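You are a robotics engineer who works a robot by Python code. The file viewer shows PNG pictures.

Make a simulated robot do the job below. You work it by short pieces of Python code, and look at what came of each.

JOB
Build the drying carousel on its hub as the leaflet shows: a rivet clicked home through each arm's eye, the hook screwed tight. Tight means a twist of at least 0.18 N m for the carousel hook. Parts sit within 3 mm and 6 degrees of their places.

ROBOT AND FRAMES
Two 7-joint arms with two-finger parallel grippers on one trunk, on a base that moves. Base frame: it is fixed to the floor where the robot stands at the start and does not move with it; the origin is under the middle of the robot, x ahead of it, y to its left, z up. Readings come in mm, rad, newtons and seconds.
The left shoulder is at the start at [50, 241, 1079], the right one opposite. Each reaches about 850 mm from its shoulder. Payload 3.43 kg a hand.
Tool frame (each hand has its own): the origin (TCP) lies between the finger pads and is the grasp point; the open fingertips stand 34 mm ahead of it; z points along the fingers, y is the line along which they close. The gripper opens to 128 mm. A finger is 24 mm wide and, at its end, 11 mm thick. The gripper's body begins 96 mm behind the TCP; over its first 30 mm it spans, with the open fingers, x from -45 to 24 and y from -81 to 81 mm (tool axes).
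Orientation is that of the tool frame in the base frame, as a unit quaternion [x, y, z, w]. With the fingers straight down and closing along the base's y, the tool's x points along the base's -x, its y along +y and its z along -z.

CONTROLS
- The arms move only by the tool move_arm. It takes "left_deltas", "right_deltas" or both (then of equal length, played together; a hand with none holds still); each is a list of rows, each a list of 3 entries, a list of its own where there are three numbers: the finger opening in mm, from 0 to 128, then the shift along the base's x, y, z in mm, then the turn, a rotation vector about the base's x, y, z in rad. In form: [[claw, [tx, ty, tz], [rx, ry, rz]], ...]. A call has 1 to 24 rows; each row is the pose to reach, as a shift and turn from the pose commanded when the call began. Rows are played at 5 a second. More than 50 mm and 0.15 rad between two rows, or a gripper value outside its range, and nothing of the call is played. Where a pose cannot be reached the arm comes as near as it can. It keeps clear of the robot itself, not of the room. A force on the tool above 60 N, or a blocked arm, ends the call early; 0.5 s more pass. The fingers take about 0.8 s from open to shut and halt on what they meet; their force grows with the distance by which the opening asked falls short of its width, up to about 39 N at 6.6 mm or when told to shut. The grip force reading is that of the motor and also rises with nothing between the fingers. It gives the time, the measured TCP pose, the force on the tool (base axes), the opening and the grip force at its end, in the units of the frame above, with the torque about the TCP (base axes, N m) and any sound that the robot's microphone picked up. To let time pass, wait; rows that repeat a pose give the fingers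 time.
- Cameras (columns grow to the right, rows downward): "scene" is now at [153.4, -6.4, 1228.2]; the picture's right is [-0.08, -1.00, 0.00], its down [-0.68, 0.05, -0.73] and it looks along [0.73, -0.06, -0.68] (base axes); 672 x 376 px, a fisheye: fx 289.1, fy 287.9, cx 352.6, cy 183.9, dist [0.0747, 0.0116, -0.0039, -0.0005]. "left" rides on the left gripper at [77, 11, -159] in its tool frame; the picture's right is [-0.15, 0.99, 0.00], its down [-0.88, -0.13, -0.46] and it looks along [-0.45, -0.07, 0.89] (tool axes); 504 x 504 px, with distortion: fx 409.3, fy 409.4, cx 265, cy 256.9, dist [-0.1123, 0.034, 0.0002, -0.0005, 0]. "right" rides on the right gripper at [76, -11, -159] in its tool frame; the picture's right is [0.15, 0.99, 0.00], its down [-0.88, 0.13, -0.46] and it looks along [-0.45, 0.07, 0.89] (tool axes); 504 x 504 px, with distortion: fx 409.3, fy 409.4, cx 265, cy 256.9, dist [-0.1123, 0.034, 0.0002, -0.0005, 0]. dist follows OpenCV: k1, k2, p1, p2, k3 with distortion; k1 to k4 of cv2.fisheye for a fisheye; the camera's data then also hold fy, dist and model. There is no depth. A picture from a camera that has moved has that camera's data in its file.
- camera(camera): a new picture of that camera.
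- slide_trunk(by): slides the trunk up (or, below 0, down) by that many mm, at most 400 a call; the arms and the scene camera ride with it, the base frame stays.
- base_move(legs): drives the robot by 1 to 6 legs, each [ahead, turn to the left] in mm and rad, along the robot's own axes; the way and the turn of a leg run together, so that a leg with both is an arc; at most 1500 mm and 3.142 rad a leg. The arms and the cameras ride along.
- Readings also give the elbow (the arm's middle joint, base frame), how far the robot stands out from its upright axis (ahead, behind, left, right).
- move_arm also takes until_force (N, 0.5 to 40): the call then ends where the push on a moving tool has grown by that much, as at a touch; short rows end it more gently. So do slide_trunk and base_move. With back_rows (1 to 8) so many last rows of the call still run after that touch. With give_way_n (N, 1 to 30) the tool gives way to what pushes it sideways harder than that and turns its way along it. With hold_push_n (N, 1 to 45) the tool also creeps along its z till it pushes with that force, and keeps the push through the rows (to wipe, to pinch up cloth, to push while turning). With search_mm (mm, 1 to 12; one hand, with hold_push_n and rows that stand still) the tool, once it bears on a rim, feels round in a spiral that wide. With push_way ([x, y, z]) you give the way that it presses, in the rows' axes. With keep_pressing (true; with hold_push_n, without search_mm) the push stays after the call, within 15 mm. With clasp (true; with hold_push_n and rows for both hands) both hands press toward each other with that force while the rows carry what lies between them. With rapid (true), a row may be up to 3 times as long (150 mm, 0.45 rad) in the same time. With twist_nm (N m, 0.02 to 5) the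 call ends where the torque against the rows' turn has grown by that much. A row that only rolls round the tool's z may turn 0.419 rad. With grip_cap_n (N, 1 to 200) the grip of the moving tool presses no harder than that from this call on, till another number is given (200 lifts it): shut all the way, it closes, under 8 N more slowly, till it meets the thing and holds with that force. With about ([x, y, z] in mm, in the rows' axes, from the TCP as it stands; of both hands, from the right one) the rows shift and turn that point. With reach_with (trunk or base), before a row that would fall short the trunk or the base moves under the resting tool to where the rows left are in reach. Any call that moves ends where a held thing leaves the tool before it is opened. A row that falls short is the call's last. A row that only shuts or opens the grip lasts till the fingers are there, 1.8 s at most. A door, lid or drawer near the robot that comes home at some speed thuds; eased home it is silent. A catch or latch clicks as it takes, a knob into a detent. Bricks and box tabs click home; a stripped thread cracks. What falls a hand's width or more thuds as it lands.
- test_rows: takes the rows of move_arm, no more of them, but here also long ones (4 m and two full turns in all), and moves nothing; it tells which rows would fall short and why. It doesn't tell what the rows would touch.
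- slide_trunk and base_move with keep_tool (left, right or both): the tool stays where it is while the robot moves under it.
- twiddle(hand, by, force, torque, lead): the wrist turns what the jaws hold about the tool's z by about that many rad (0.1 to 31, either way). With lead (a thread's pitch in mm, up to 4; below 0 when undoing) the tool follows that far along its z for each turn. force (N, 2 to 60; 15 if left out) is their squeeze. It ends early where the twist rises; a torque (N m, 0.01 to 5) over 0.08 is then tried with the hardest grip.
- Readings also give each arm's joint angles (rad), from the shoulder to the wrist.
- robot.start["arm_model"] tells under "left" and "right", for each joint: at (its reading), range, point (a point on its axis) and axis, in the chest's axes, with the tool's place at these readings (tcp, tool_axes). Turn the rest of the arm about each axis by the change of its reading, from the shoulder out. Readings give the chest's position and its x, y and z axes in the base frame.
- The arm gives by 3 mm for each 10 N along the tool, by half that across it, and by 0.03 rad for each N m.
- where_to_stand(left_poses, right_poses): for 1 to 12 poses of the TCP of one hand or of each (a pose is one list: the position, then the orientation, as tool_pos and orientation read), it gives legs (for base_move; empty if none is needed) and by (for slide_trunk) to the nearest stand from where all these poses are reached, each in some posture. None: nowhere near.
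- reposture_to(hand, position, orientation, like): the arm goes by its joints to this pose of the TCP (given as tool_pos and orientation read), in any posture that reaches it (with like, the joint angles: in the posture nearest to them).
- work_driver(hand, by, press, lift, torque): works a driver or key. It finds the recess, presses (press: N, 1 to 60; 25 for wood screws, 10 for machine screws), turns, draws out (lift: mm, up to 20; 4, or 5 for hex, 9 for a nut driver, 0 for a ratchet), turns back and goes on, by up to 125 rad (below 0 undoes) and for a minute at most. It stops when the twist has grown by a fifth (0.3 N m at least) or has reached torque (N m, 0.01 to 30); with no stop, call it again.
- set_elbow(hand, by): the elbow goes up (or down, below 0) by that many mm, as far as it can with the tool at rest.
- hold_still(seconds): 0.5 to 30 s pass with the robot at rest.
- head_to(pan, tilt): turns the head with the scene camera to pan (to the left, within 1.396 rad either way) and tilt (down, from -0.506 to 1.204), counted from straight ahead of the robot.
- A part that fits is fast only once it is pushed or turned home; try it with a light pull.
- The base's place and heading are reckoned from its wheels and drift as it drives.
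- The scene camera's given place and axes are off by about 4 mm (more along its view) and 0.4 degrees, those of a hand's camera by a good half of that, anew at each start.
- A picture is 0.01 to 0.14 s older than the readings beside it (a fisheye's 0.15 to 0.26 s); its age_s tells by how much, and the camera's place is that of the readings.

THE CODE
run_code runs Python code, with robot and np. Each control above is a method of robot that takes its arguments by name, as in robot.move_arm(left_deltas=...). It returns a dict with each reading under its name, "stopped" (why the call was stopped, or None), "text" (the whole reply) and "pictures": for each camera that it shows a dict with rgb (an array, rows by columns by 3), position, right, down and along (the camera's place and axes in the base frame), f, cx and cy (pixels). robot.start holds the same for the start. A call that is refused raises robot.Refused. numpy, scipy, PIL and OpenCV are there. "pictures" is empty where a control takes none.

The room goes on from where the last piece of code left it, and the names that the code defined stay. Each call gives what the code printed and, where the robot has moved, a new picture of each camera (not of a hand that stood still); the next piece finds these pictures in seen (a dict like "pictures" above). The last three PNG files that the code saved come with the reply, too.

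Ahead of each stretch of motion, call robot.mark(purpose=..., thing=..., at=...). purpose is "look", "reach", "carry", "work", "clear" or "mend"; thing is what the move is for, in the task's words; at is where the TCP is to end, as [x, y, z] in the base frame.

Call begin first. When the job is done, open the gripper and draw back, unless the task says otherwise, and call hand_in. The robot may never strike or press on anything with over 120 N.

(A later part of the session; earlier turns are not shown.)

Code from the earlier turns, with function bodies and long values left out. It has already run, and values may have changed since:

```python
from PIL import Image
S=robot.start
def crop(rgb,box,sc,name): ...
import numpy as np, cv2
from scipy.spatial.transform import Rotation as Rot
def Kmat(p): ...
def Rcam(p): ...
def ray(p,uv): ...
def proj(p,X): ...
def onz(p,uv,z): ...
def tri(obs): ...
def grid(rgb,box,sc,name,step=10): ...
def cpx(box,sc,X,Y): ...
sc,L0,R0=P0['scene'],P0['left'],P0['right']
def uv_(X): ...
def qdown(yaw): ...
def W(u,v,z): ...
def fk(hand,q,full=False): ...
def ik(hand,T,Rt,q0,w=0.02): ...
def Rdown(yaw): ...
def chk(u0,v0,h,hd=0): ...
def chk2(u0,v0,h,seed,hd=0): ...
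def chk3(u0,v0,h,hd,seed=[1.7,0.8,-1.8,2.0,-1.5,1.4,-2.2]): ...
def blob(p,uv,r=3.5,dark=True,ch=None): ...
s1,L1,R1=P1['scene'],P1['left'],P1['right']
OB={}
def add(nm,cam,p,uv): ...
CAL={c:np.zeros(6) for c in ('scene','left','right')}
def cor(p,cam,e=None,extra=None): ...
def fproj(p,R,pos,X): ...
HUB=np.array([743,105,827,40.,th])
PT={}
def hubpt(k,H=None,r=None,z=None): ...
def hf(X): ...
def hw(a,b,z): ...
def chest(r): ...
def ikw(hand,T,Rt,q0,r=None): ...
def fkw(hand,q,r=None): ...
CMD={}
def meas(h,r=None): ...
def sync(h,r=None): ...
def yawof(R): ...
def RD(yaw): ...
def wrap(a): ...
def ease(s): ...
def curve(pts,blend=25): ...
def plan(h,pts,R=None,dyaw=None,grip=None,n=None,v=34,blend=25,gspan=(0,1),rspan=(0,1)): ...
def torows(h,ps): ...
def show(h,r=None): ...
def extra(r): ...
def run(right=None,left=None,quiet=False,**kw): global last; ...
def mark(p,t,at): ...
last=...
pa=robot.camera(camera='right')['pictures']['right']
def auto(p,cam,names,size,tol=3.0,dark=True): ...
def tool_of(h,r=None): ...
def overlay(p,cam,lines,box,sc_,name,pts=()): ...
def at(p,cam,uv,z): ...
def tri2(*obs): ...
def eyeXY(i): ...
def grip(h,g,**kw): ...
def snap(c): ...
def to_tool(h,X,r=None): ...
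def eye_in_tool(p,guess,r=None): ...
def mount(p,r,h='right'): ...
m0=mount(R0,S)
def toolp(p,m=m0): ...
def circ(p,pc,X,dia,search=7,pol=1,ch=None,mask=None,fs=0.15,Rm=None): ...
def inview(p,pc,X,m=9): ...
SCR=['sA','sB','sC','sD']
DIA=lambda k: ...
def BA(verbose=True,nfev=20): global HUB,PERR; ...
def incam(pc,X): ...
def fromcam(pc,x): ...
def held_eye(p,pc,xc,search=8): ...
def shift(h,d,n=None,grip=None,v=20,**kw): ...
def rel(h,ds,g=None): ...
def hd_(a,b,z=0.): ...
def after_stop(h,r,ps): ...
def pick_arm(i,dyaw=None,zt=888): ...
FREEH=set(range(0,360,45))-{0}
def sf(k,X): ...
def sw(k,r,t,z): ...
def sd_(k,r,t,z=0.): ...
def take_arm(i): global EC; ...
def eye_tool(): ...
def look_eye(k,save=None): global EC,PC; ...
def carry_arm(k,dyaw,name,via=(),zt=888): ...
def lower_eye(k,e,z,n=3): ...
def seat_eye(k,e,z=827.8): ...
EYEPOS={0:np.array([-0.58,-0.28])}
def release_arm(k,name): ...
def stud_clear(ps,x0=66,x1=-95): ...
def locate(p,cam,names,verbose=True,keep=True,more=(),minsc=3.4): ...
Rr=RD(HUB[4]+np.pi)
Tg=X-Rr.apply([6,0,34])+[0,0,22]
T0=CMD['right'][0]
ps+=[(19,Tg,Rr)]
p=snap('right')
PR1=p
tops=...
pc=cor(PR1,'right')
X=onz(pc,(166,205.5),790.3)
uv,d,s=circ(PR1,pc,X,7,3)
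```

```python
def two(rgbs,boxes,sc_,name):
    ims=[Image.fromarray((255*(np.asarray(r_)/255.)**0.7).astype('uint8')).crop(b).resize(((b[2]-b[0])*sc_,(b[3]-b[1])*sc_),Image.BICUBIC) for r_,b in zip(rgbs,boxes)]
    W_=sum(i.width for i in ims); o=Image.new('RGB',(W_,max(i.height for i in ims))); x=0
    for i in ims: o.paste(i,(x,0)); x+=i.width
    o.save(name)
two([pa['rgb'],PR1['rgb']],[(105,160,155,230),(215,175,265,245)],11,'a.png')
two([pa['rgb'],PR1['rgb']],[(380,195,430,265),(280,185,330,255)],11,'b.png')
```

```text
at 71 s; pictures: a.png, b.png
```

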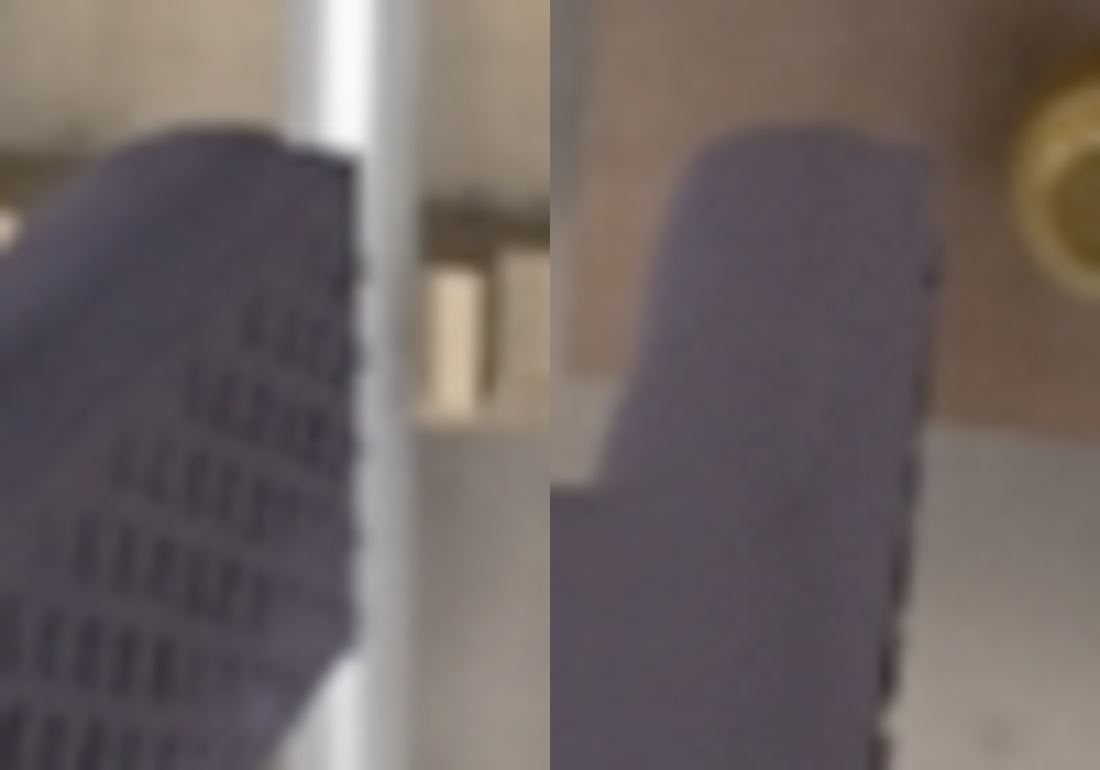

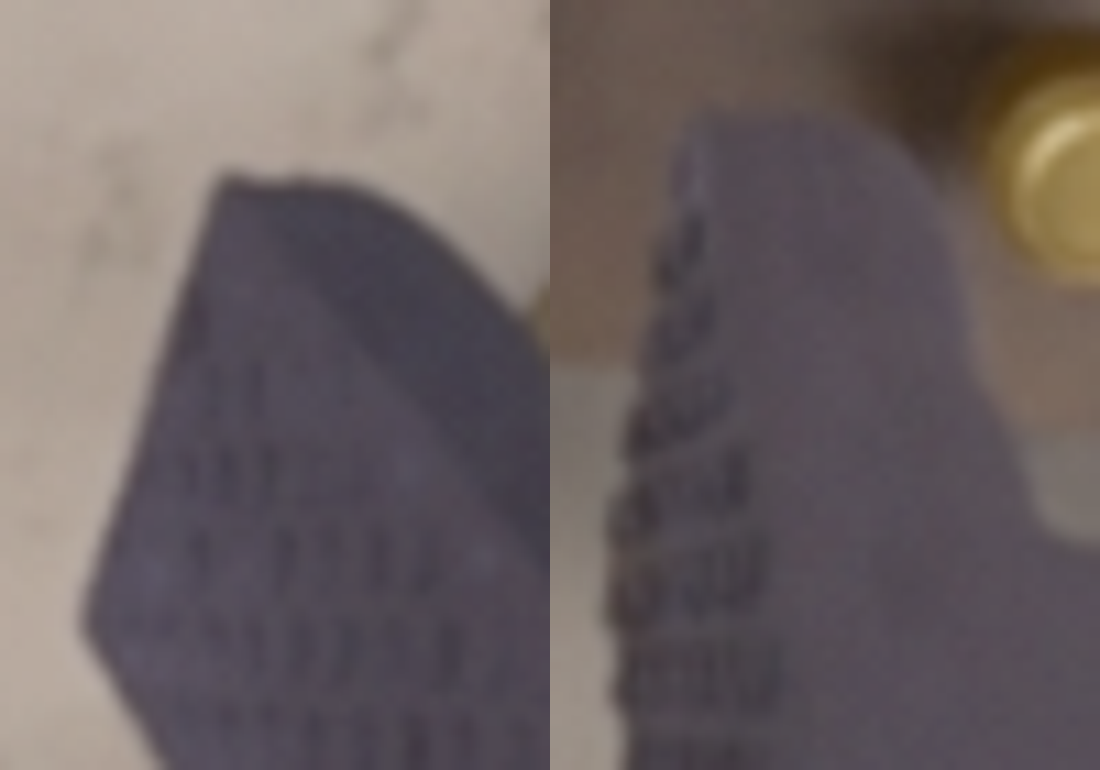

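```python
def camtool(h='right'):
    if h=='right': R=m0[1]; pos=np.array([76,-11,-159.])
    else: R=mount(L0,S,'left')[1]; pos=np.array([77,11,-159.])
    pos=MNT.get(h,pos)+R@CAL[h][:3]; R=R@Rot.from_rotvec(CAL[h][3:]).as_matrix()
    q=dict(R0 if h=='right' else L0); q['position']=pos; q['right'],q['down'],q['along']=R.T; return q
MNT={}
ct=camtool()
def fing(uv1,uv2,s):
    a=dict(ct); b=dict(ct); a['position']=ct['position']-[0,s*127.9/2,0]; b['position']=ct['position']-[0,s*19.2/2,0]
    return tri([(a,uv1),(b,uv2)])
print(fing(cpx((105,160),11,360,150),cpx((215,175),11,940-550,148),-1))
print(fing(cpx((380,195),11,222,172),cpx((280,185),11,690-550,108),1))
print(fing(cpx((380,195),11,82,622),cpx((280,185),11,608-550,545),1))
print(ct['position'])
for uv,s in [(cpx((105,160),11,355,648),-1),(cpx((380,195),11,82,622),1)]: print(onz(ct,uv,34))
```

```text
(array([11.88, -0.4 , 32.77]), [array([ 0. , -0.2]), array([-0. ,  0.2])])
(array([12.08,  0.99, 32.16]), [array([-0. ,  0.1]), array([ 0. , -0.1])])
(array([-10.21,   1.  ,  32.51]), [array([ 0.2, -1.4]), array([-0.2,  1.4])])
[  73.49  -11.62 -156.51]
[-12.33 -64.66  34.  ]
[-11.69  65.65  34.  ]
at 71 s; pictures: none, as the robot has not moved
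```

```python
for k in tops: PT[k][2]=811.3
RIV={k:PT[k].copy() for k in tops}; INBLK=set(tops)
def tool_from(pc,h='right'):
    ct=camtool(h); Rm=Rcam(pc)@Rcam(ct).T; return pc['position']-Rm@ct['position'],Rm
def loc_block(p,verbose=True):
    pc=cor(p,'right'); more=[]
    for k in INBLK:
        if inview(p,pc,PT[k],14):
            t=to_tool('right',PT[k])
            if abs(t[1])<30 and t[0]<20: continue
            uv,d,s=circ(p,pc,PT[k],7.8,7,pol=-1,fs=0.08)
            if s>4: more.append((k,uv))
    return locate(p,'right',['bs1','bs2'],verbose=verbose,keep=False,more=more)
DIA=lambda k: 5.7 if k[0] in 'eh' else 7.8
pc=loc_block(PR1); Tn,Rm=tool_from(pc); print(hf(Tn),hf(CMD['right'][0]))
XO=6.3; ZR=25.8
Tg=PT['r0']-CMD['right'][1].apply([XO,0.3,ZR]); d=Tg-Tn; print(d)
r=run(right=rel('right',[d*[1,1,0.45],d*[1,1,0.85],d]))
p=snap('right'); pc=loc_block(p); Tn,Rm=tool_from(pc); print('rivet in tool',Rm.T@(PT['r0']-Tn))
grid(p['rgb'],(215,140,335,260),8,'a.png',10)
```

```text
loc [ 0.13 -0.5  -0.48] [1.16 0.09 0.08] [('bs1', 7.9, 5.6, (-0.0, -0.0)), ('bs2', 7.8, 6.0, (0.0, -0.0)), ('r6', 0, 9, (0.4, 0.2)), ('r3', 0, 9, (-0.1, -0.0)), ('r7', 0, 9, (-0.3, -0.2)), ('r2', 0, 9, (0.2, 0.4)), ('r1', 0, 9, (-0.0, -0.1)), ('r5', 0, 9, (-0.2, -0.2)), ('r4', 0, 9, (0.1, 0.0))] dropped []
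[  82.97 -318.96  864.03] [  82.3  -319.    863.86]
[ -1.8    1.66 -26.93]
  >> right joints allow a turn about the tool's z of: [2.269, -3.665]
right hub-frame [  80.94 -318.97  837.9 ] yaw -179.94 z-axis [   -0.8    -3.9 -1000. ] err [ 0.56 -1.11  0.96] F [-0.5, 0.3, 1.7] Tq [0.02, 0.01, 0.0] w 19.2 gf 0.2 q [ 1.88  1.06 -2.    1.75 -1.45  1.4   0.76] stopped: None
loc [-1.    0.64 -0.57] [ 2.83  0.12 -1.32] [('bs1', 7.9, 5.5, (0.3, -0.0)), ('r6', 0, 9, (0.5, -0.1)), ('r3', 0, 9, (-0.5, -0.3)), ('r2', 0, 9, (0.2, 0.3)), ('r1', 0, 9, (-0.7, 0.7)), ('r5', 0, 9, (-0.2, -0.5)), ('r4', 0, 9, (0.1, 0.1))] dropped []
rivet in tool [ 6.    0.44 26.78]
at 72 s; pictures: scene, right, a.png
```

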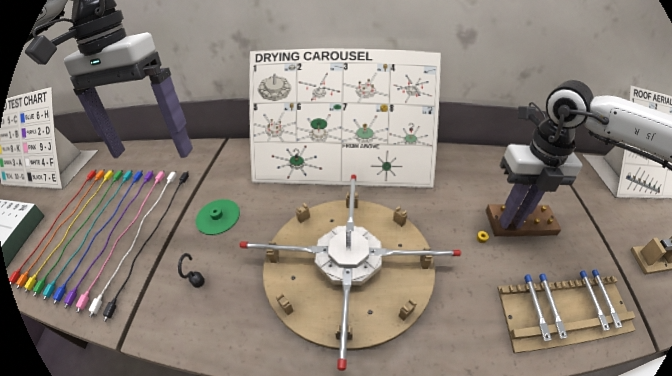

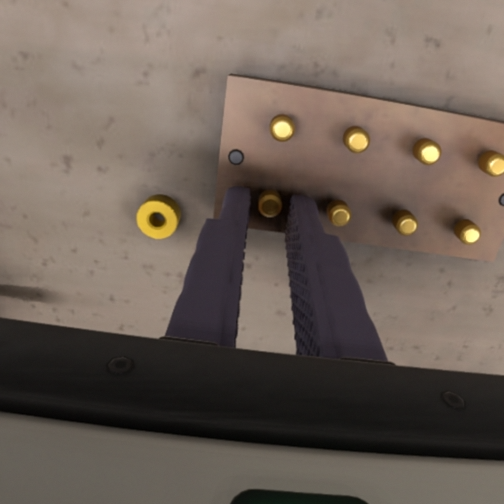

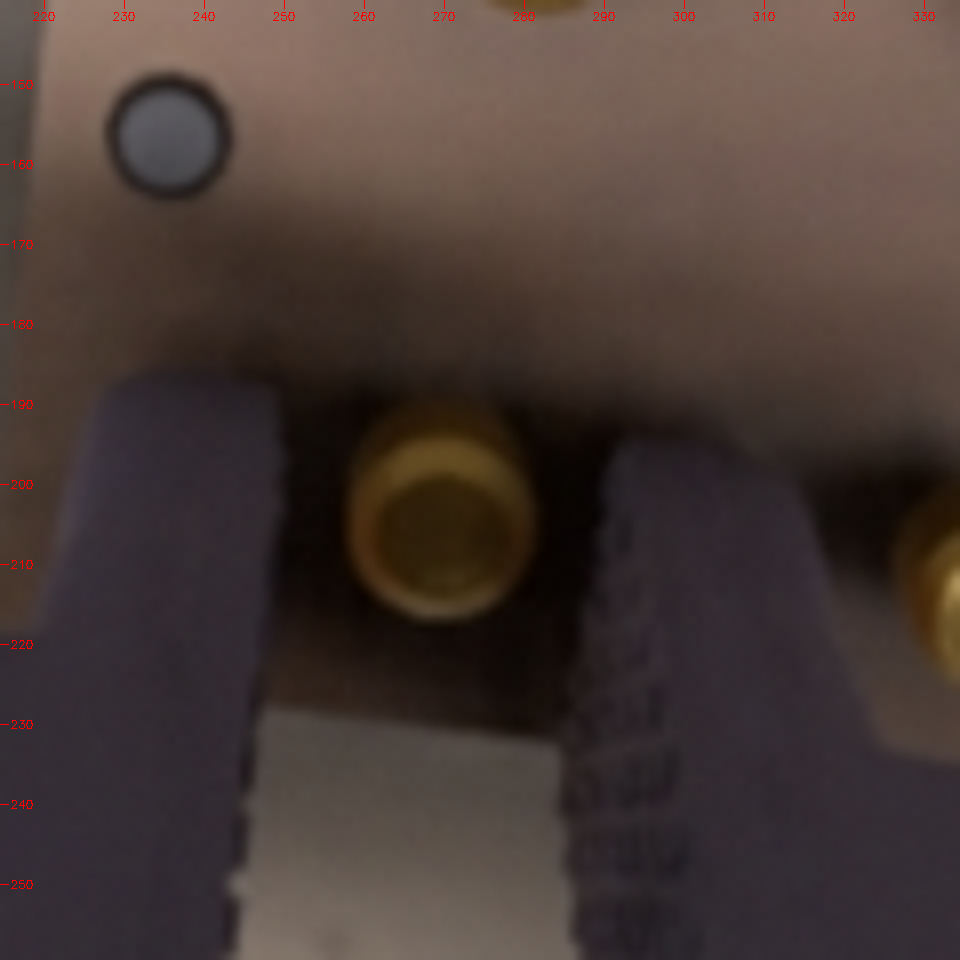

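```python
def yel(g): return g[...,0]*0.5+g[...,1]*0.5-g[...,2]
def rivet_tool(p,guess):
    """head outline in the hand picture -> top centre in the tool frame"""
    ct=camtool(); X=np.array(guess,float)+[0,0,1.8]
    uv,d,s=circ(p,ct,X,11.0,4,pol=-1,ch=yel,fs=0.06)
    a=onz(ct,uv,X[2])
    uv2,d2,s2=circ(p,ct,np.array([a[0],a[1],guess[2]]),7.5,1,pol=0,fs=0.1)
    b=onz(ct,uv2,guess[2]); print('rivet outline',a,round(d,2),round(s,1),'top',b,round(d2,2),round(s2,1))
    return np.array([a[0],a[1],guess[2]])
rt0=Rm.T@(PT['r0']-Tn); rivet_tool(p,rt0)
grip('right',0); INBLK.discard('r0')
pg=snap('right'); RT=rivet_tool(pg,rt0)
T0=CMD['right'][0]; R=CMD['right'][1]
Tg=sw(180,41,0,862)-R.apply(RT)
mark('carry','first rivet',sw(180,40,0,838)-R.apply(RT))
ps=rel('right',[[0,0,6],[0,0,16],[0,0,30]]); sv=CMD['right']; CMD['right']=[ps[-1][1],R,0]
ps+=plan('right',[np.r_[T0[:2],905],hw(-60,-120,905),np.r_[Tg[:2],905],Tg+[0,0,5]],blend=35)+[(0,Tg,R)]; CMD['right']=sv
print(len(ps),stud_clear(ps,12,-12)); assert stud_clear(ps,12,-12)>28 and 8<last['right_grip_width']<12
r=run(right=ps)
p=snap('right'); rivet_tool(p,RT)
two([pg['rgb'],p['rgb']],[(235,160,305,240)]*2,8,'a.png')
grid(seen['scene']['rgb'],(305,215,392,305),11,'b.png',10)
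```

```text
rivet outline [ 6.05  0.47 28.58] 11.47 3.5 top [ 6.17  0.44 26.78] 7.82 3.4
  >> right joints allow a turn about the tool's z of: [2.269, -3.665]
right hub-frame [  80.9  -318.88  837.9 ] yaw -179.94 z-axis [   -0.8    -3.9 -1000. ] err [ 0.56 -1.01  0.96] F [0.0, -0.7, -0.7] Tq [0.02, -0.02, 0.02] w 9.3 gf 38.8 q [ 1.88  1.06 -2.    1.75 -1.45  1.4   0.76] stopped: None
rivet outline [ 6.06  0.67 28.58] 11.12 3.3 top [ 6.2   0.68 26.78] 7.82 3.8
16 35.069409111179965
  >> right joints allow a turn about the tool's z of: [2.094, -4.538]
right hub-frame [-46.68   0.19 888.3 ] yaw -179.94 z-axis [   -3.9     0.8 -1000. ] err [ 0.17 -0.59 -0.48] F [0.0, -0.5, 0.0] Tq [-0.02, 0.0, -0.02] w 9.3 gf 39.0 q [ 1.96  0.26 -1.83  1.85 -1.24  1.33  1.62] stopped: None
rivet outline [ 5.58  1.   28.58] 10.34 3.4 top [ 5.68  0.64 26.78] 7.15 5.0
at 77 s; pictures: scene, right, a.png, b.png
```

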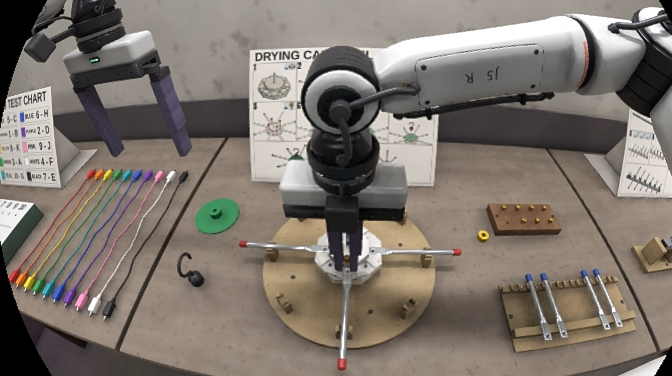

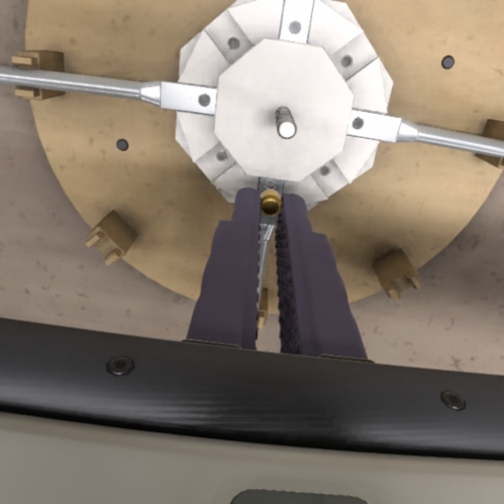

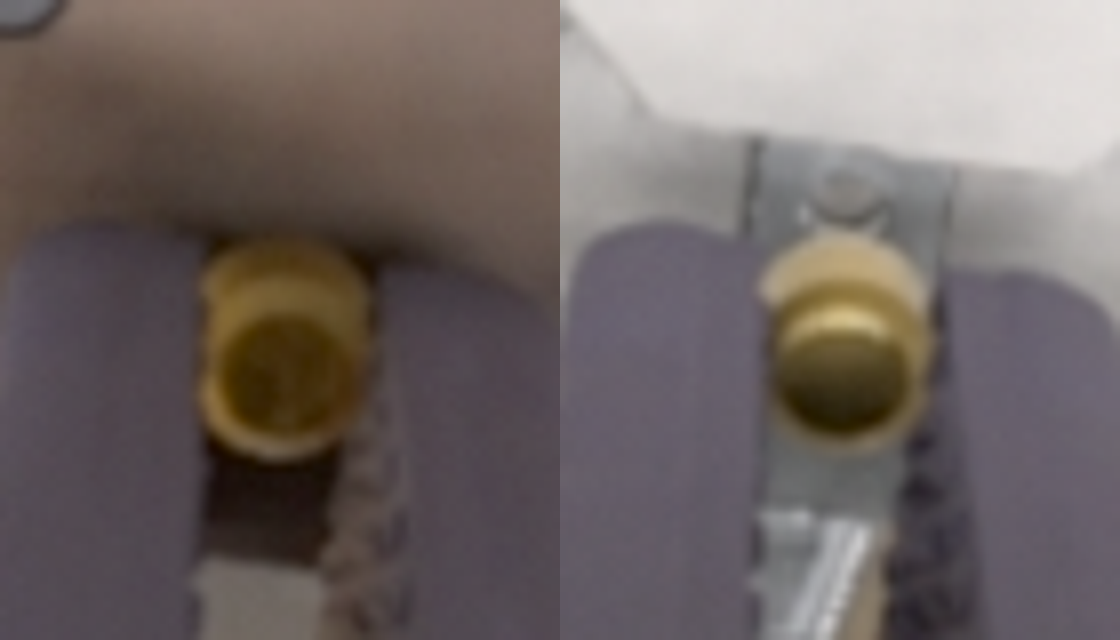

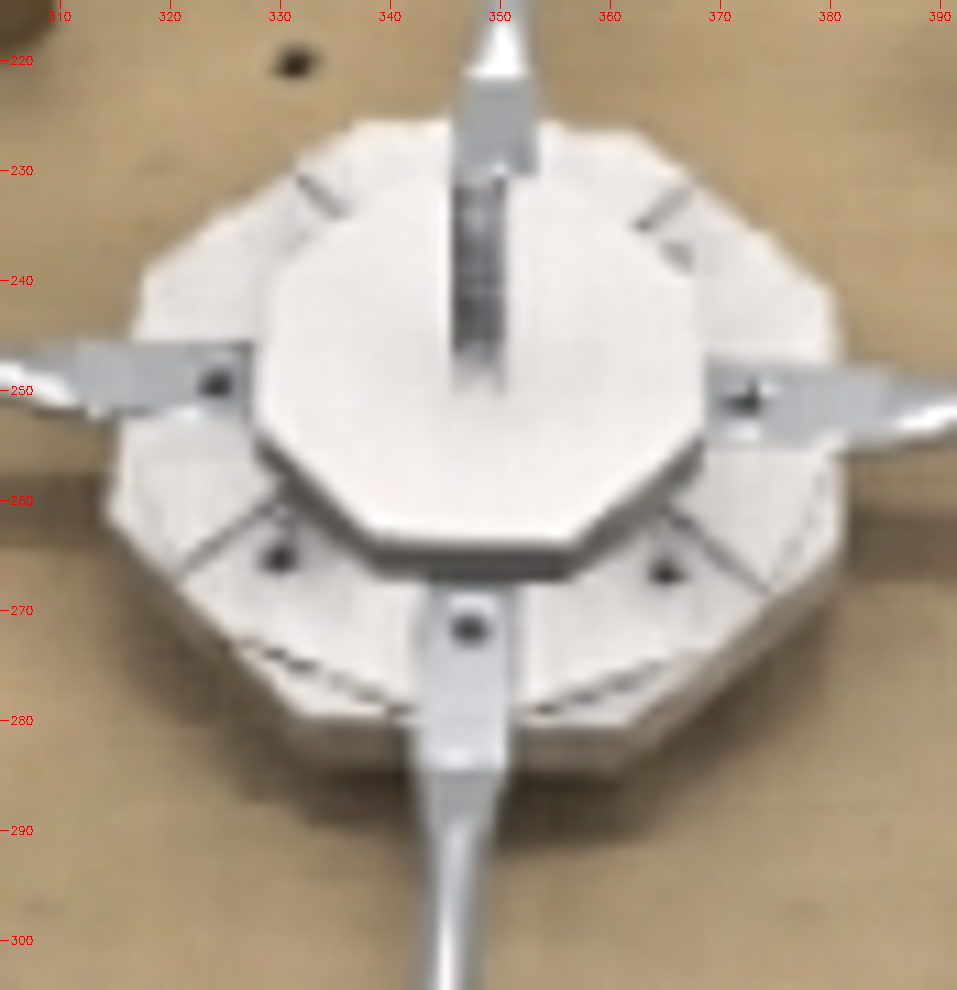

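```python
p=seen['right']
pc=locate(p,'right',['h%d'%j for j in FREEH]+SCR)
Tn,Rm=tool_from(pc); print('rivet top',sf(180,Tn+Rm@RT)-[40,0,0],Rm[:,2]*1000)
ZE=HUB[2]+3.1
for k in (0,90,180,270):
    uv,dd,s=circ(p,pc,hubpt(k,z=ZE),5.7,3,pol=0); print(k,sf(k,onz(pc,uv,ZE))-[40,0,0],round(dd,2),round(s,1),EYEPOS[k])
uv,dd,s=circ(p,pc,hw(0,0,883.5),7,5,pol=-1); print('stud',hf(onz(pc,uv,883.5)),dd,s,uv)
g=(np.asarray(seen['scene']['rgb'])/255.)**0.7*255
grid(g,(320,235,375,295),16,'b.png',10)
grid(p['rgb'],(160,0,410,250),4.2,'a.png',20)
```

```text
loc [ 0.57  0.29 -0.58] [-3.54 -2.2   0.03] [('h225', 5.4, 6.3, (-0.5, 0.2)), ('h135', 5.4, 5.4, (-0.2, -0.6)), ('h45', 5.6, 6.2, (-0.0, -0.0)), ('h315', 5.3, 6.4, (0.1, 0.7)), ('sB', 7.6, 7.4, (0.1, 0.0)), ('sD', 7.7, 8.2, (0.1, -0.1))] dropped []
rivet top [  0.15  -0.09 861.12] [   -1.09    -0.11 -1000.  ]
0 [ -0.61   0.14 827.56] 5.66 6.8 [-0.58 -0.28]
90 [ -0.29   0.27 827.56] 6.05 8.6 [-0.51  0.34]
180 [ -0.92   2.11 827.56] 6.56 4.0 [0.4  0.42]
270 [ -0.09   0.04 827.56] 5.91 8.6 [-0.29  0.09]
stud [  0.57   0.21 883.5 ] 5.95 8.619609402505665 [286.51 129.11]
at 77 s; pictures: b.png, a.png
```

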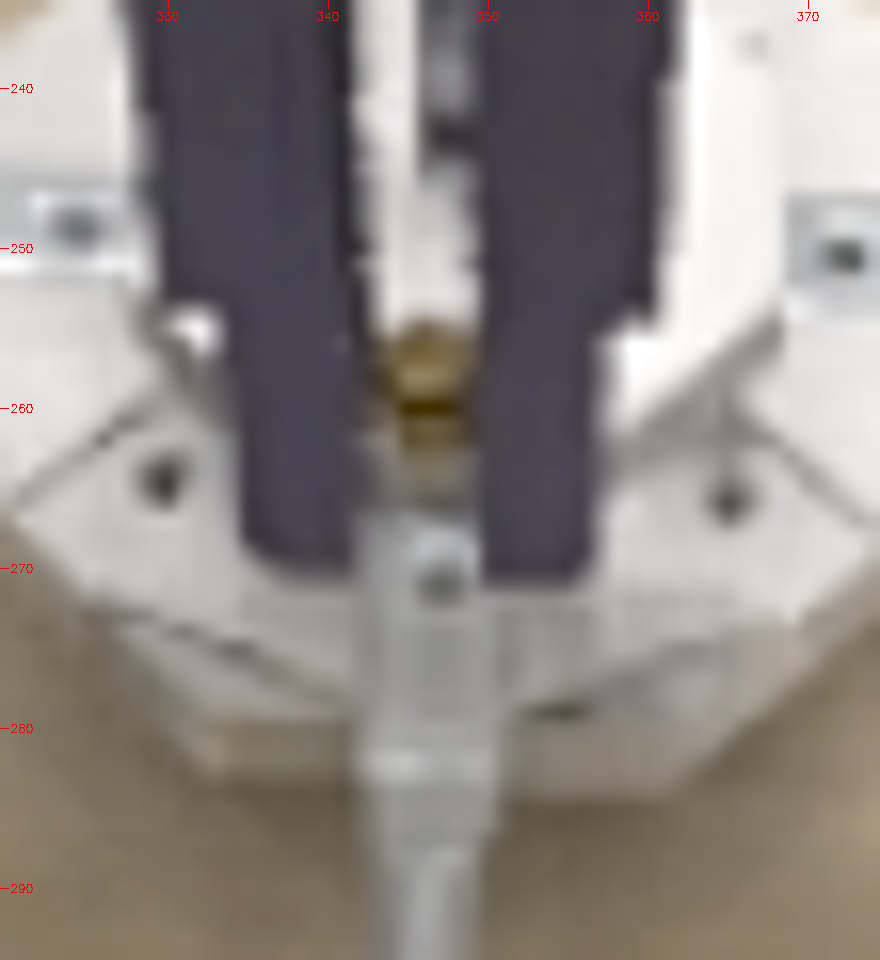

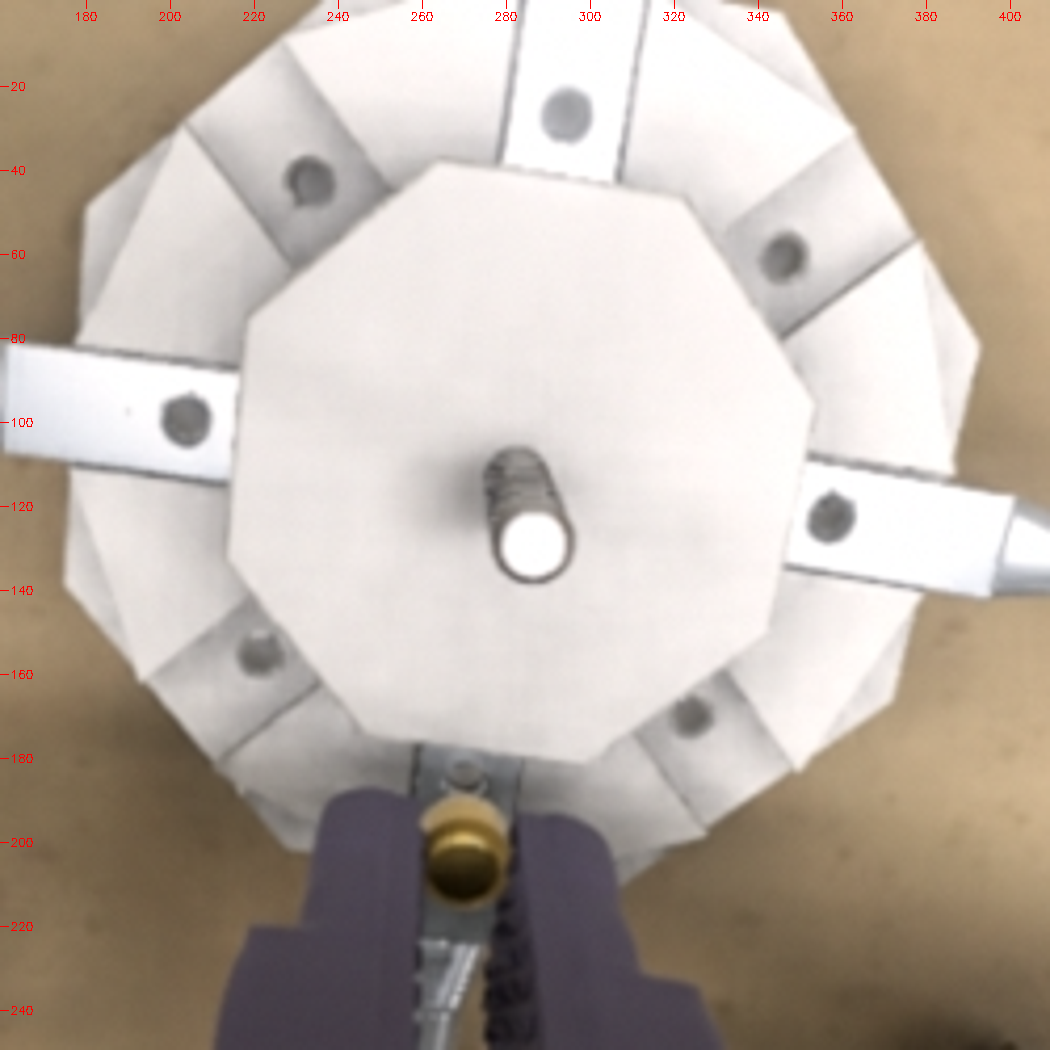

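```python
def look_riv(k,save=None,verbose=False):
    p=snap('right'); pc=locate(p,'right',['h%d'%j for j in FREEH]+SCR+[n for n in PT if n.startswith('ey') and int(n[2:]) not in RIVETED and int(n[2:])!=k],verbose=verbose,keep=False)
    Tn,Rm=tool_from(pc); e=sf(k,Tn+Rm@RT)-[40,0,0]; print('RIVET top',e,'tilt',Rm[:2,2]*1000)
    if save: grid(p['rgb'],(220,150,320,250),8,save,20)
    return e
RIVETED=set()
for k in (0,90,180,270): PT['ey%d'%k]=sw(k,40+EYEPOS[k][0],EYEPOS[k][1],ZE)
for k in (0,90,270):
    uv,dd,s=circ(p,pc,hubpt(k,z=ZE),5.7,3); PT['ey%d'%k]=onz(pc,uv,ZE)
e=sf(180,Tn+Rm@RT)-[40,0,0]
d=sd_(180,0.2-e[0],0.2-e[1]); dz=850-e[2]
r=run(right=rel('right',[d+[0,0,dz*0.45],d+[0,0,dz*0.85],d+[0,0,dz]]))
e=look_riv(180,'a.png',True)
```

```text
>> right joints allow a turn about the tool's z of: [2.094, -4.712]
right hub-frame [-47.86   0.68 878.3 ] yaw -179.94 z-axis [   -2.      0.4 -1000. ] err [-0.58  0.57  0.64] F [-0.2, 0.7, -0.1] Tq [0.01, 0.05, 0.02] w 9.3 gf 38.8 q [ 1.95  0.26 -1.84  1.86 -1.26  1.31  1.63] stopped: None
loc [-0.79  0.62 -0.67] [-2.32 -0.99 -0.46] [('h225', 5.8, 6.1, (-0.6, 0.4)), ('h135', 5.6, 5.2, (-0.4, -0.3)), ('h45', 5.5, 5.9, (0.4, -0.0)), ('h315', 5.8, 6.6, (0.4, 0.6)), ('sB', 7.7, 7.1, (0.1, -0.0)), ('sD', 7.7, 7.9, (0.0, -0.2)), ('ey0', 5.9, 6.5, (-0.0, 0.1)), ('ey90', 6.1, 8.5, (-0.0, 0.0)), ('ey270', 6.0, 8.3, (0.0, -0.1))] dropped []
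RIVET top [  1.29  -0.19 851.15] tilt [-1.41 -0.62]
at 78 s; pictures: scene, right, a.png
```

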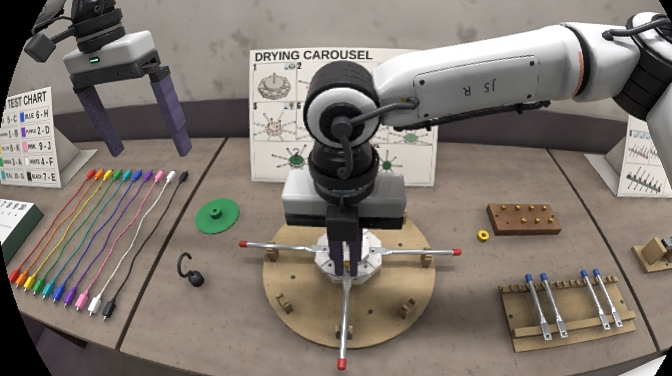

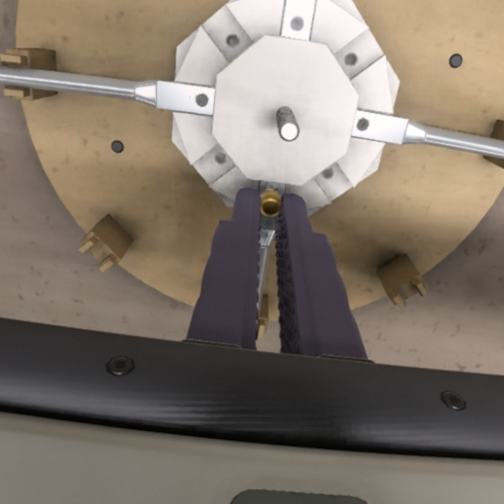

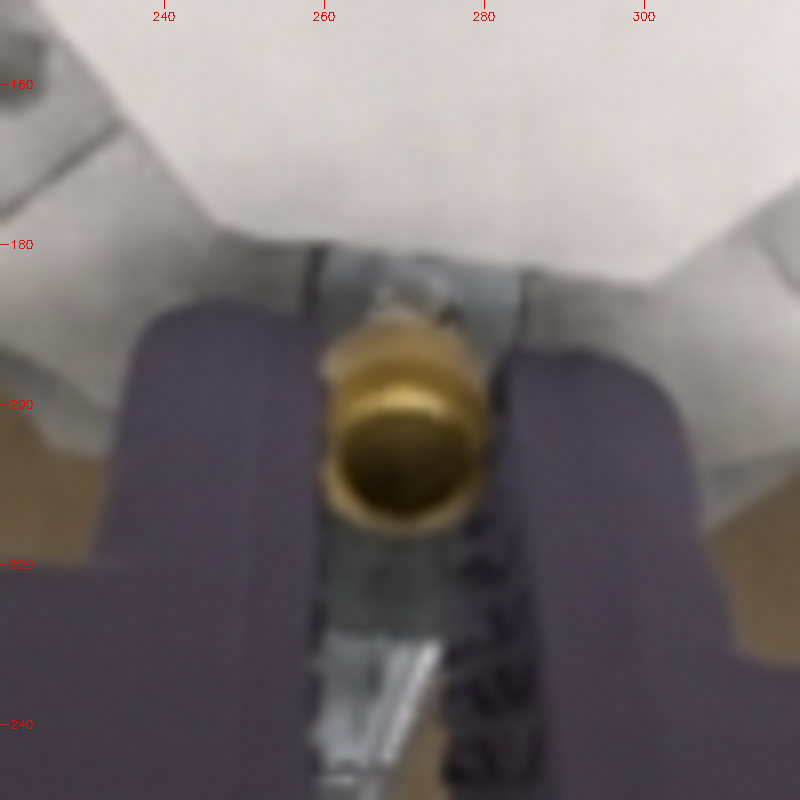

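```python
d=sd_(180,0.15-e[0],0.15-e[1])
ps=rel('right',[d+[0,0,z] for z in (-0.5,-2,-4,-6,-8,-10,-12,-14)])
r=run(right=ps,until_force=5); after_stop('right',r,ps)
e=look_riv(180,'a.png')
```

```text
>> right joints allow a turn about the tool's z of: [2.094, -4.538]
  >> stopped in row 8 (right hand): the force on the tool changed by as much as was asked; the commanded pose now lies on the row's line, as far along as the tool got
right hub-frame [-45.56  -0.43 867.9 ] yaw -179.94 z-axis [   -2.      0.4 -1000. ] err [ 0.2  -0.58  4.24] F [0.3, 0.2, 1.1] Tq [-0.02, -0.03, 0.02] w 9.3 gf 39.3 q [ 1.93  0.26 -1.86  1.86 -1.28  1.3   1.64] stopped: stopped in row 8 (right hand): the force on the tool changed by as much as was asked; the commanded pose now lies on the row's line, as far along as the tool got
RIVET top [  0.8    0.26 840.36] tilt [-3.27 -3.86]
at 80 s; pictures: scene, right, a.png
```

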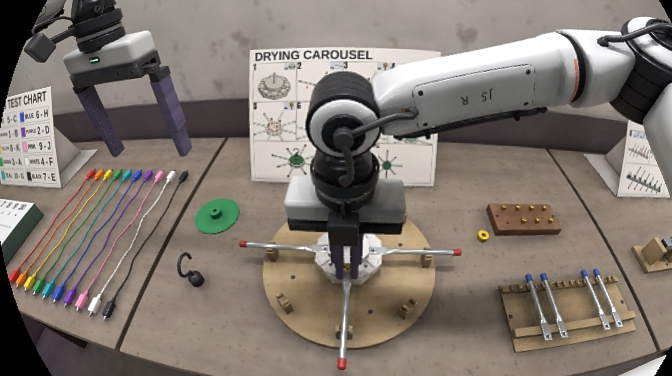

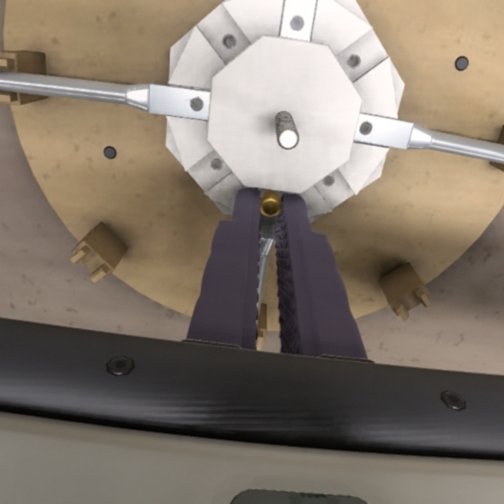

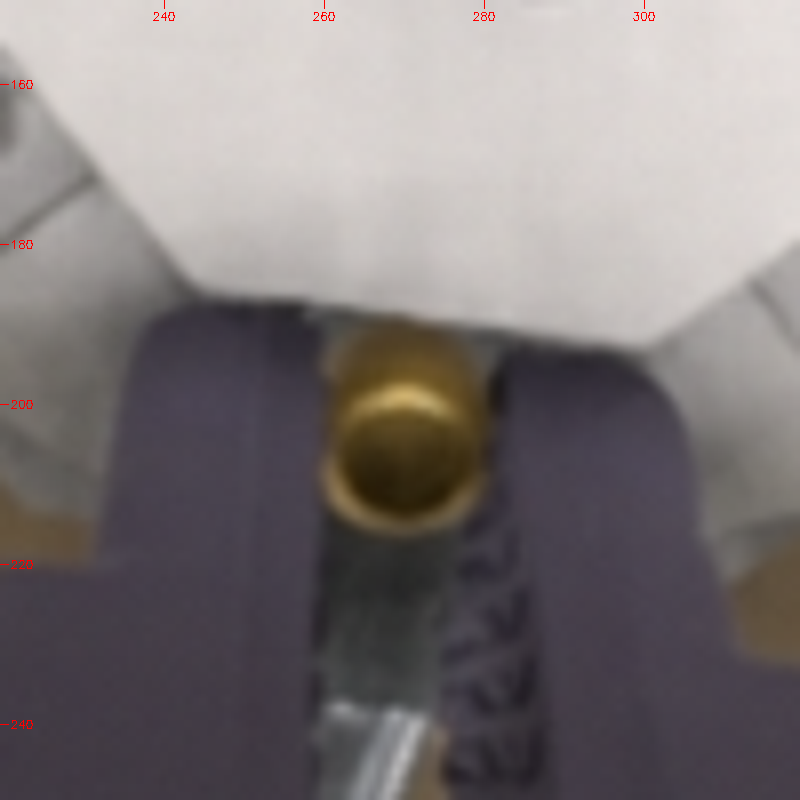

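```python
mark('work','first rivet',CMD['right'][0]-[0,0,3])
d=sd_(180,-0.4,0)
ps=rel('right',[d+[0,0,z] for z in (-1.5,-3,-4.5,-6,-7.5,-9)])
r=run(right=ps,until_force=24); after_stop('right',r,ps); print(r.keys())
e=look_riv(180,'a.png'); rivet_tool(snap('right'),RT)
```

```text
>> right joints allow a turn about the tool's z of: [2.094, -4.538]
right hub-frame [-46.35  -0.1  863.5 ] yaw -179.83 z-axis [   -5.5     3.1 -1000. ] err [-0.77  0.18  4.6 ] F [-5.6, 2.1, 7.2] Tq [0.09, 0.17, 0.0] w 9.3 gf 39.4 q [ 1.92  0.26 -1.86  1.86 -1.28  1.29  1.63] stopped: None
dict_keys(['stopped', 'text', 'time_s', 'left_tool_pos', 'left_orientation', 'left_wrist_force', 'left_torque', 'left_grip_width', 'left_gripper_force', 'left_joint angles', 'left_elbow', 'right_tool_pos', 'right_orientation', 'right_wrist_force', 'right_torque', 'right_grip_width', 'right_gripper_force', 'right_joint angles', 'right_elbow', "right joints allow a turn about the tool's z of", 'trunk travel left (down, up)', 'robot x, y, heading', 'stands out', 'chest position', 'chest axes', 'head pan, tilt', 'pictures'])
RIVET top [  0.69   0.21 836.34] tilt [-8.57  2.56]
rivet outline [ 5.4   0.79 28.58] 10.34 4.1 top [ 5.72  0.52 26.78] 6.95 5.0
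at 81 s; pictures: scene, right, a.png
```

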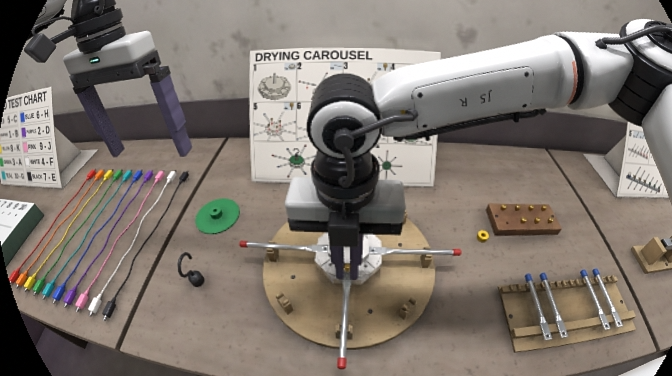

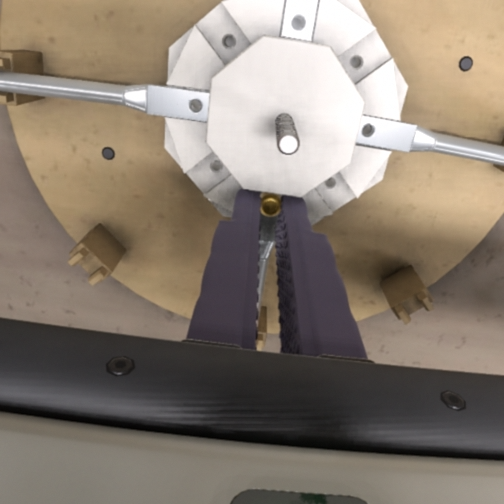

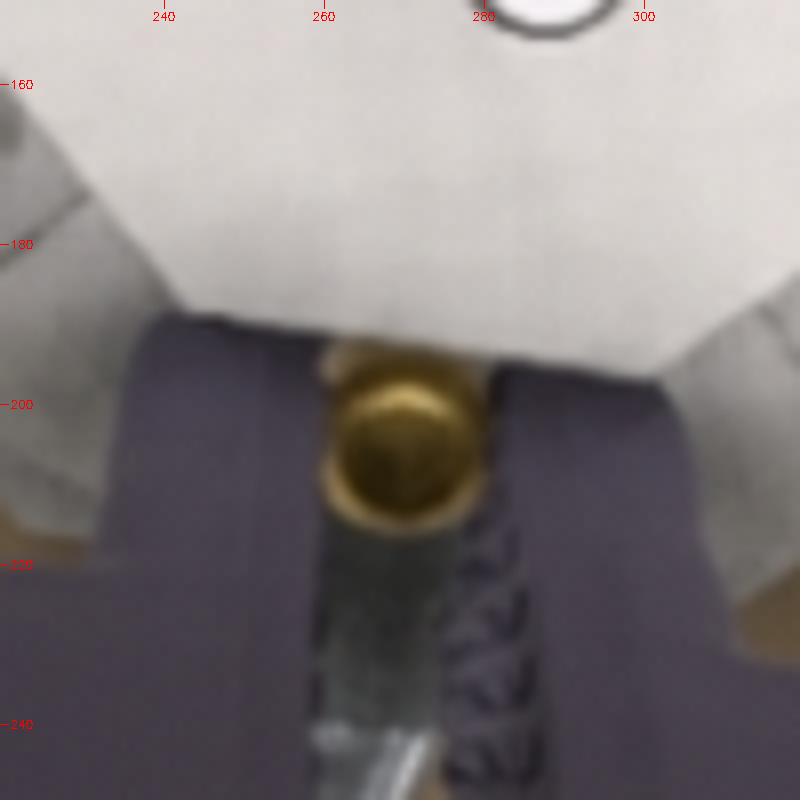

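```python
print(last['text'])
d=sd_(180,0.6,0)
ps=rel('right',[d+[0,0,z] for z in (-1.5,-3,-4.5,-6)])
r=run(right=ps,until_force=16); after_stop('right',r,ps); print(r['text'])
e=look_riv(180,'a.png'); rivet_tool(snap('right'),RT)
```

```text
time_s: 81.3
left_tool_pos: [899.3, 378.4, 1030.9]
left_orientation: [0.194, 0.981, -0.001, -0.001]
left_wrist_force: [-0.2, -0.2, -0.2]
left_torque: [0.02, 0.0, 0.03]
left_grip_width: 128.1
left_gripper_force: 0.1
left_joint angles: [2.14, 0.796, -1.826, 1.449, -1.199, 1.778, -2.613]
left_elbow: [710.6, 599.9, 1196.3]
right_tool_pos: [703.0, 121.4, 863.5]
right_orientation: [0.981, -0.194, -0.003, -0.001]
right_wrist_force: [-5.6, 2.1, 7.2]
right_torque: [0.09, 0.17, 0.0]
right_grip_width: 9.3
right_gripper_force: 39.4
right_joint angles: [1.922, 0.255, -1.862, 1.859, -1.283, 1.29, 1.627]
right_elbow: [592.3, -146.8, 1175.3]
right joints allow a turn about the tool's z of: [2.094, -4.538]
trunk travel left (down, up): [-248.0, 153.0]
robot x, y, heading: [351.6, 233.6, -0.275]
stands out: [539.0, 280.0, 517.0, 358.0]
chest position: [347.8, 234.2, 1076.8]
chest axes: [[0.9621, -0.2726, 0.0009], [0.2726, 0.9621, -0.0001], [-0.0008, 0.0003, 1.0]]
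head pan, tilt: [-0.077, 0.754]
  >> right joints allow a turn about the tool's z of: [2.094, -4.538]
  >> heard: snap
right hub-frame [-47.82   0.04 861.6 ] yaw -179.94 z-axis [   -3.1     4.7 -1000. ] err [-1.52  0.65  8.7 ] F [-5.4, 1.1, 17.0] Tq [-0.03, 0.2, 0.0] w 9.3 gf 39.3 q [ 1.92  0.25 -1.87  1.86 -1.29  1.28  1.63] stopped: None
time_s: 82.4
left_tool_pos: [899.9, 379.2, 1030.4]
left_orientation: [0.194, 0.981, -0.001, -0.001]
left_wrist_force: [0.5, -0.1, -0.2]
left_torque: [0.02, 0.0, 0.02]
left_grip_width: 128.1
left_gripper_force: 0.0
left_joint angles: [2.14, 0.796, -1.826, 1.449, -1.199, 1.778, -2.613]
left_elbow: [710.6, 599.9, 1196.3]
right_tool_pos: [701.7, 122.1, 861.6]
right_orientation: [0.981, -0.195, -0.002, -0.002]
right_wrist_force: [-5.4, 1.1, 17.0]
right_torque: [-0.03, 0.2, 0.0]
right_grip_width: 9.3
right_gripper_force: 39.3
right_joint angles: [1.916, 0.253, -1.868, 1.861, -1.292, 1.285, 1.634]
right_elbow: [593.2, -149.8, 1174.8]
right joints allow a turn about the tool's z of: [2.094, -4.538]
trunk travel left (down, up): [-248.0, 153.0]
robot x, y, heading: [351.5, 233.6, -0.275]
stands out: [539.0, 280.0, 517.0, 358.0]
chest position: [346.9, 232.6, 1078.0]
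chest axes: [[0.9621, -0.2726, 0.0017], [0.2726, 0.9621, 0.0], [-0.0016, 0.0004, 1.0]]
head pan, tilt: [-0.077, 0.754]
heard: snap
RIVET top [  0.59   0.37 834.12] tilt [-6.08  1.7 ]
rivet outline [ 5.54  0.77 28.58] 10.34 4.1 top [ 5.71  0.56 26.78] 6.98 4.8
at 82 s; pictures: scene, a.png
```

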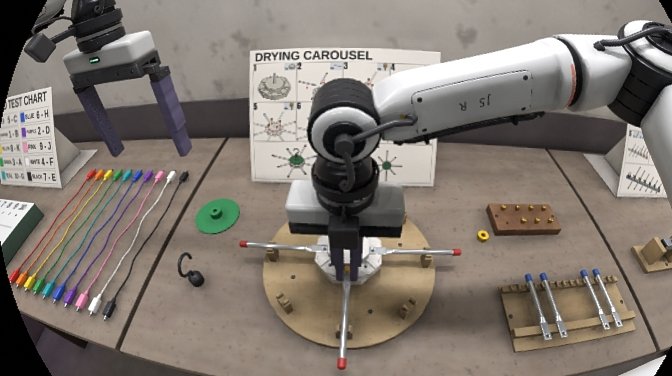

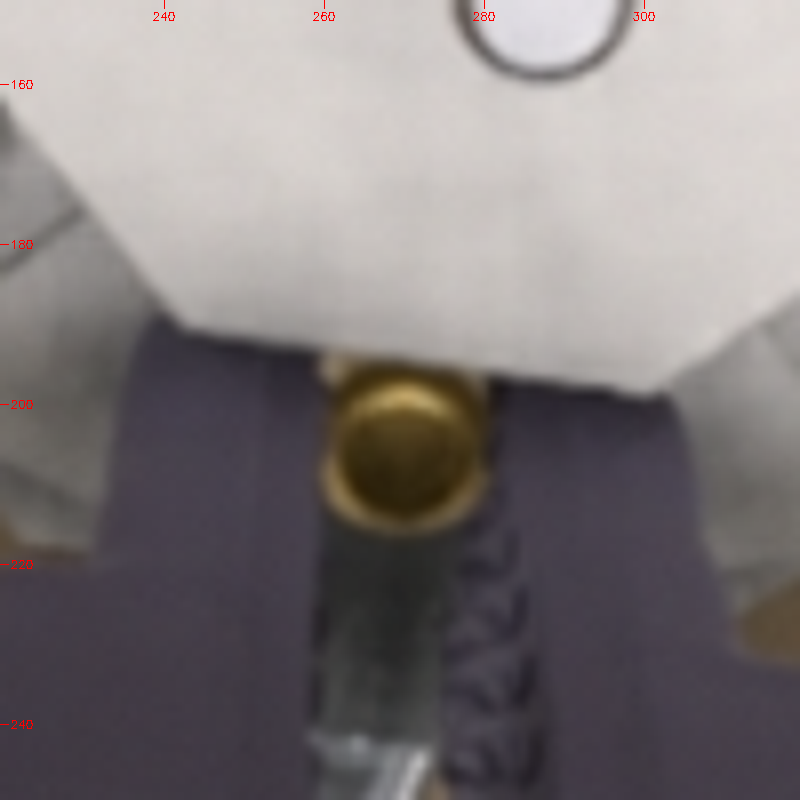

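```python
d=sd_(180,0.3,0)
r=run(right=rel('right',[d+[0,0,z] for z in (4,8,10.5,11.5,11.5)]))
e=look_riv(180)
```

```text
>> right joints allow a turn about the tool's z of: [2.094, -4.538]
right hub-frame [-45.88   1.39 864.9 ] yaw 179.95 z-axis [   -6.3    -0.8 -1000. ] err [1.06 1.03 0.5 ] F [0.0, 0.4, -1.0] Tq [0.01, 0.09, -0.04] w 9.3 gf 38.8 q [ 1.92  0.25 -1.86  1.86 -1.28  1.3   1.63] stopped: None
RIVET top [  0.64   0.18 836.62] tilt [ 6.08 -1.84]
at 84 s; pictures: scene, right
```

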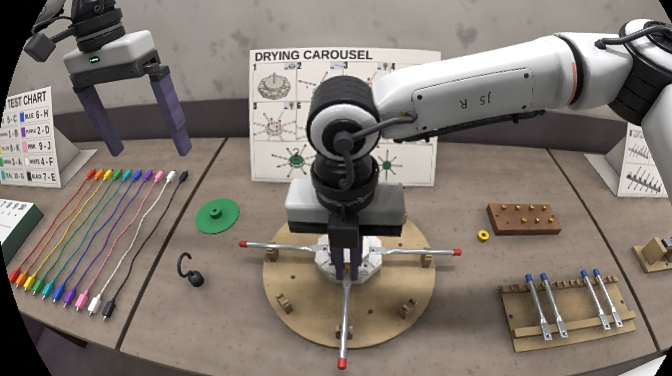

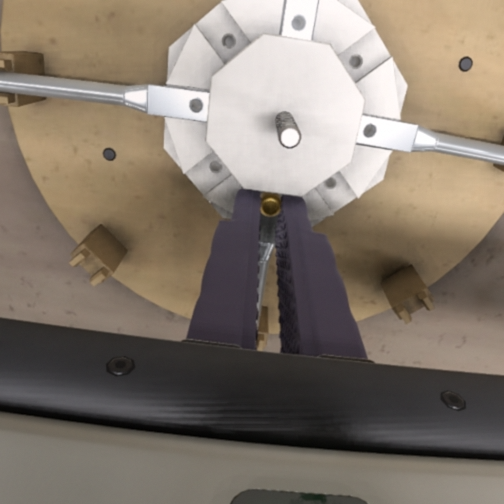

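```python
r=run(right=rel('right',[[0,0,z] for z in (1.5,3,3,3)]))
e=look_riv(180,'a.png'); rivet_tool(snap('right'),RT)
```

```text
>> right joints allow a turn about the tool's z of: [2.094, -4.538]
right hub-frame [-47.13   0.22 867.5 ] yaw 179.95 z-axis [   -5.9     1.2 -1000. ] err [-0.54  0.43  0.1 ] F [0.9, -0.3, -2.5] Tq [0.02, 0.03, -0.02] w 9.3 gf 39.3 q [ 1.93  0.25 -1.86  1.86 -1.28  1.3   1.63] stopped: None
RIVET top [ -0.16   0.98 840.06] tilt [-0.01 10.09]
rivet outline [ 5.4   0.78 28.58] 10.34 4.1 top [ 5.72  0.5  26.78] 6.97 5.0
at 84 s; pictures: scene, a.png
```

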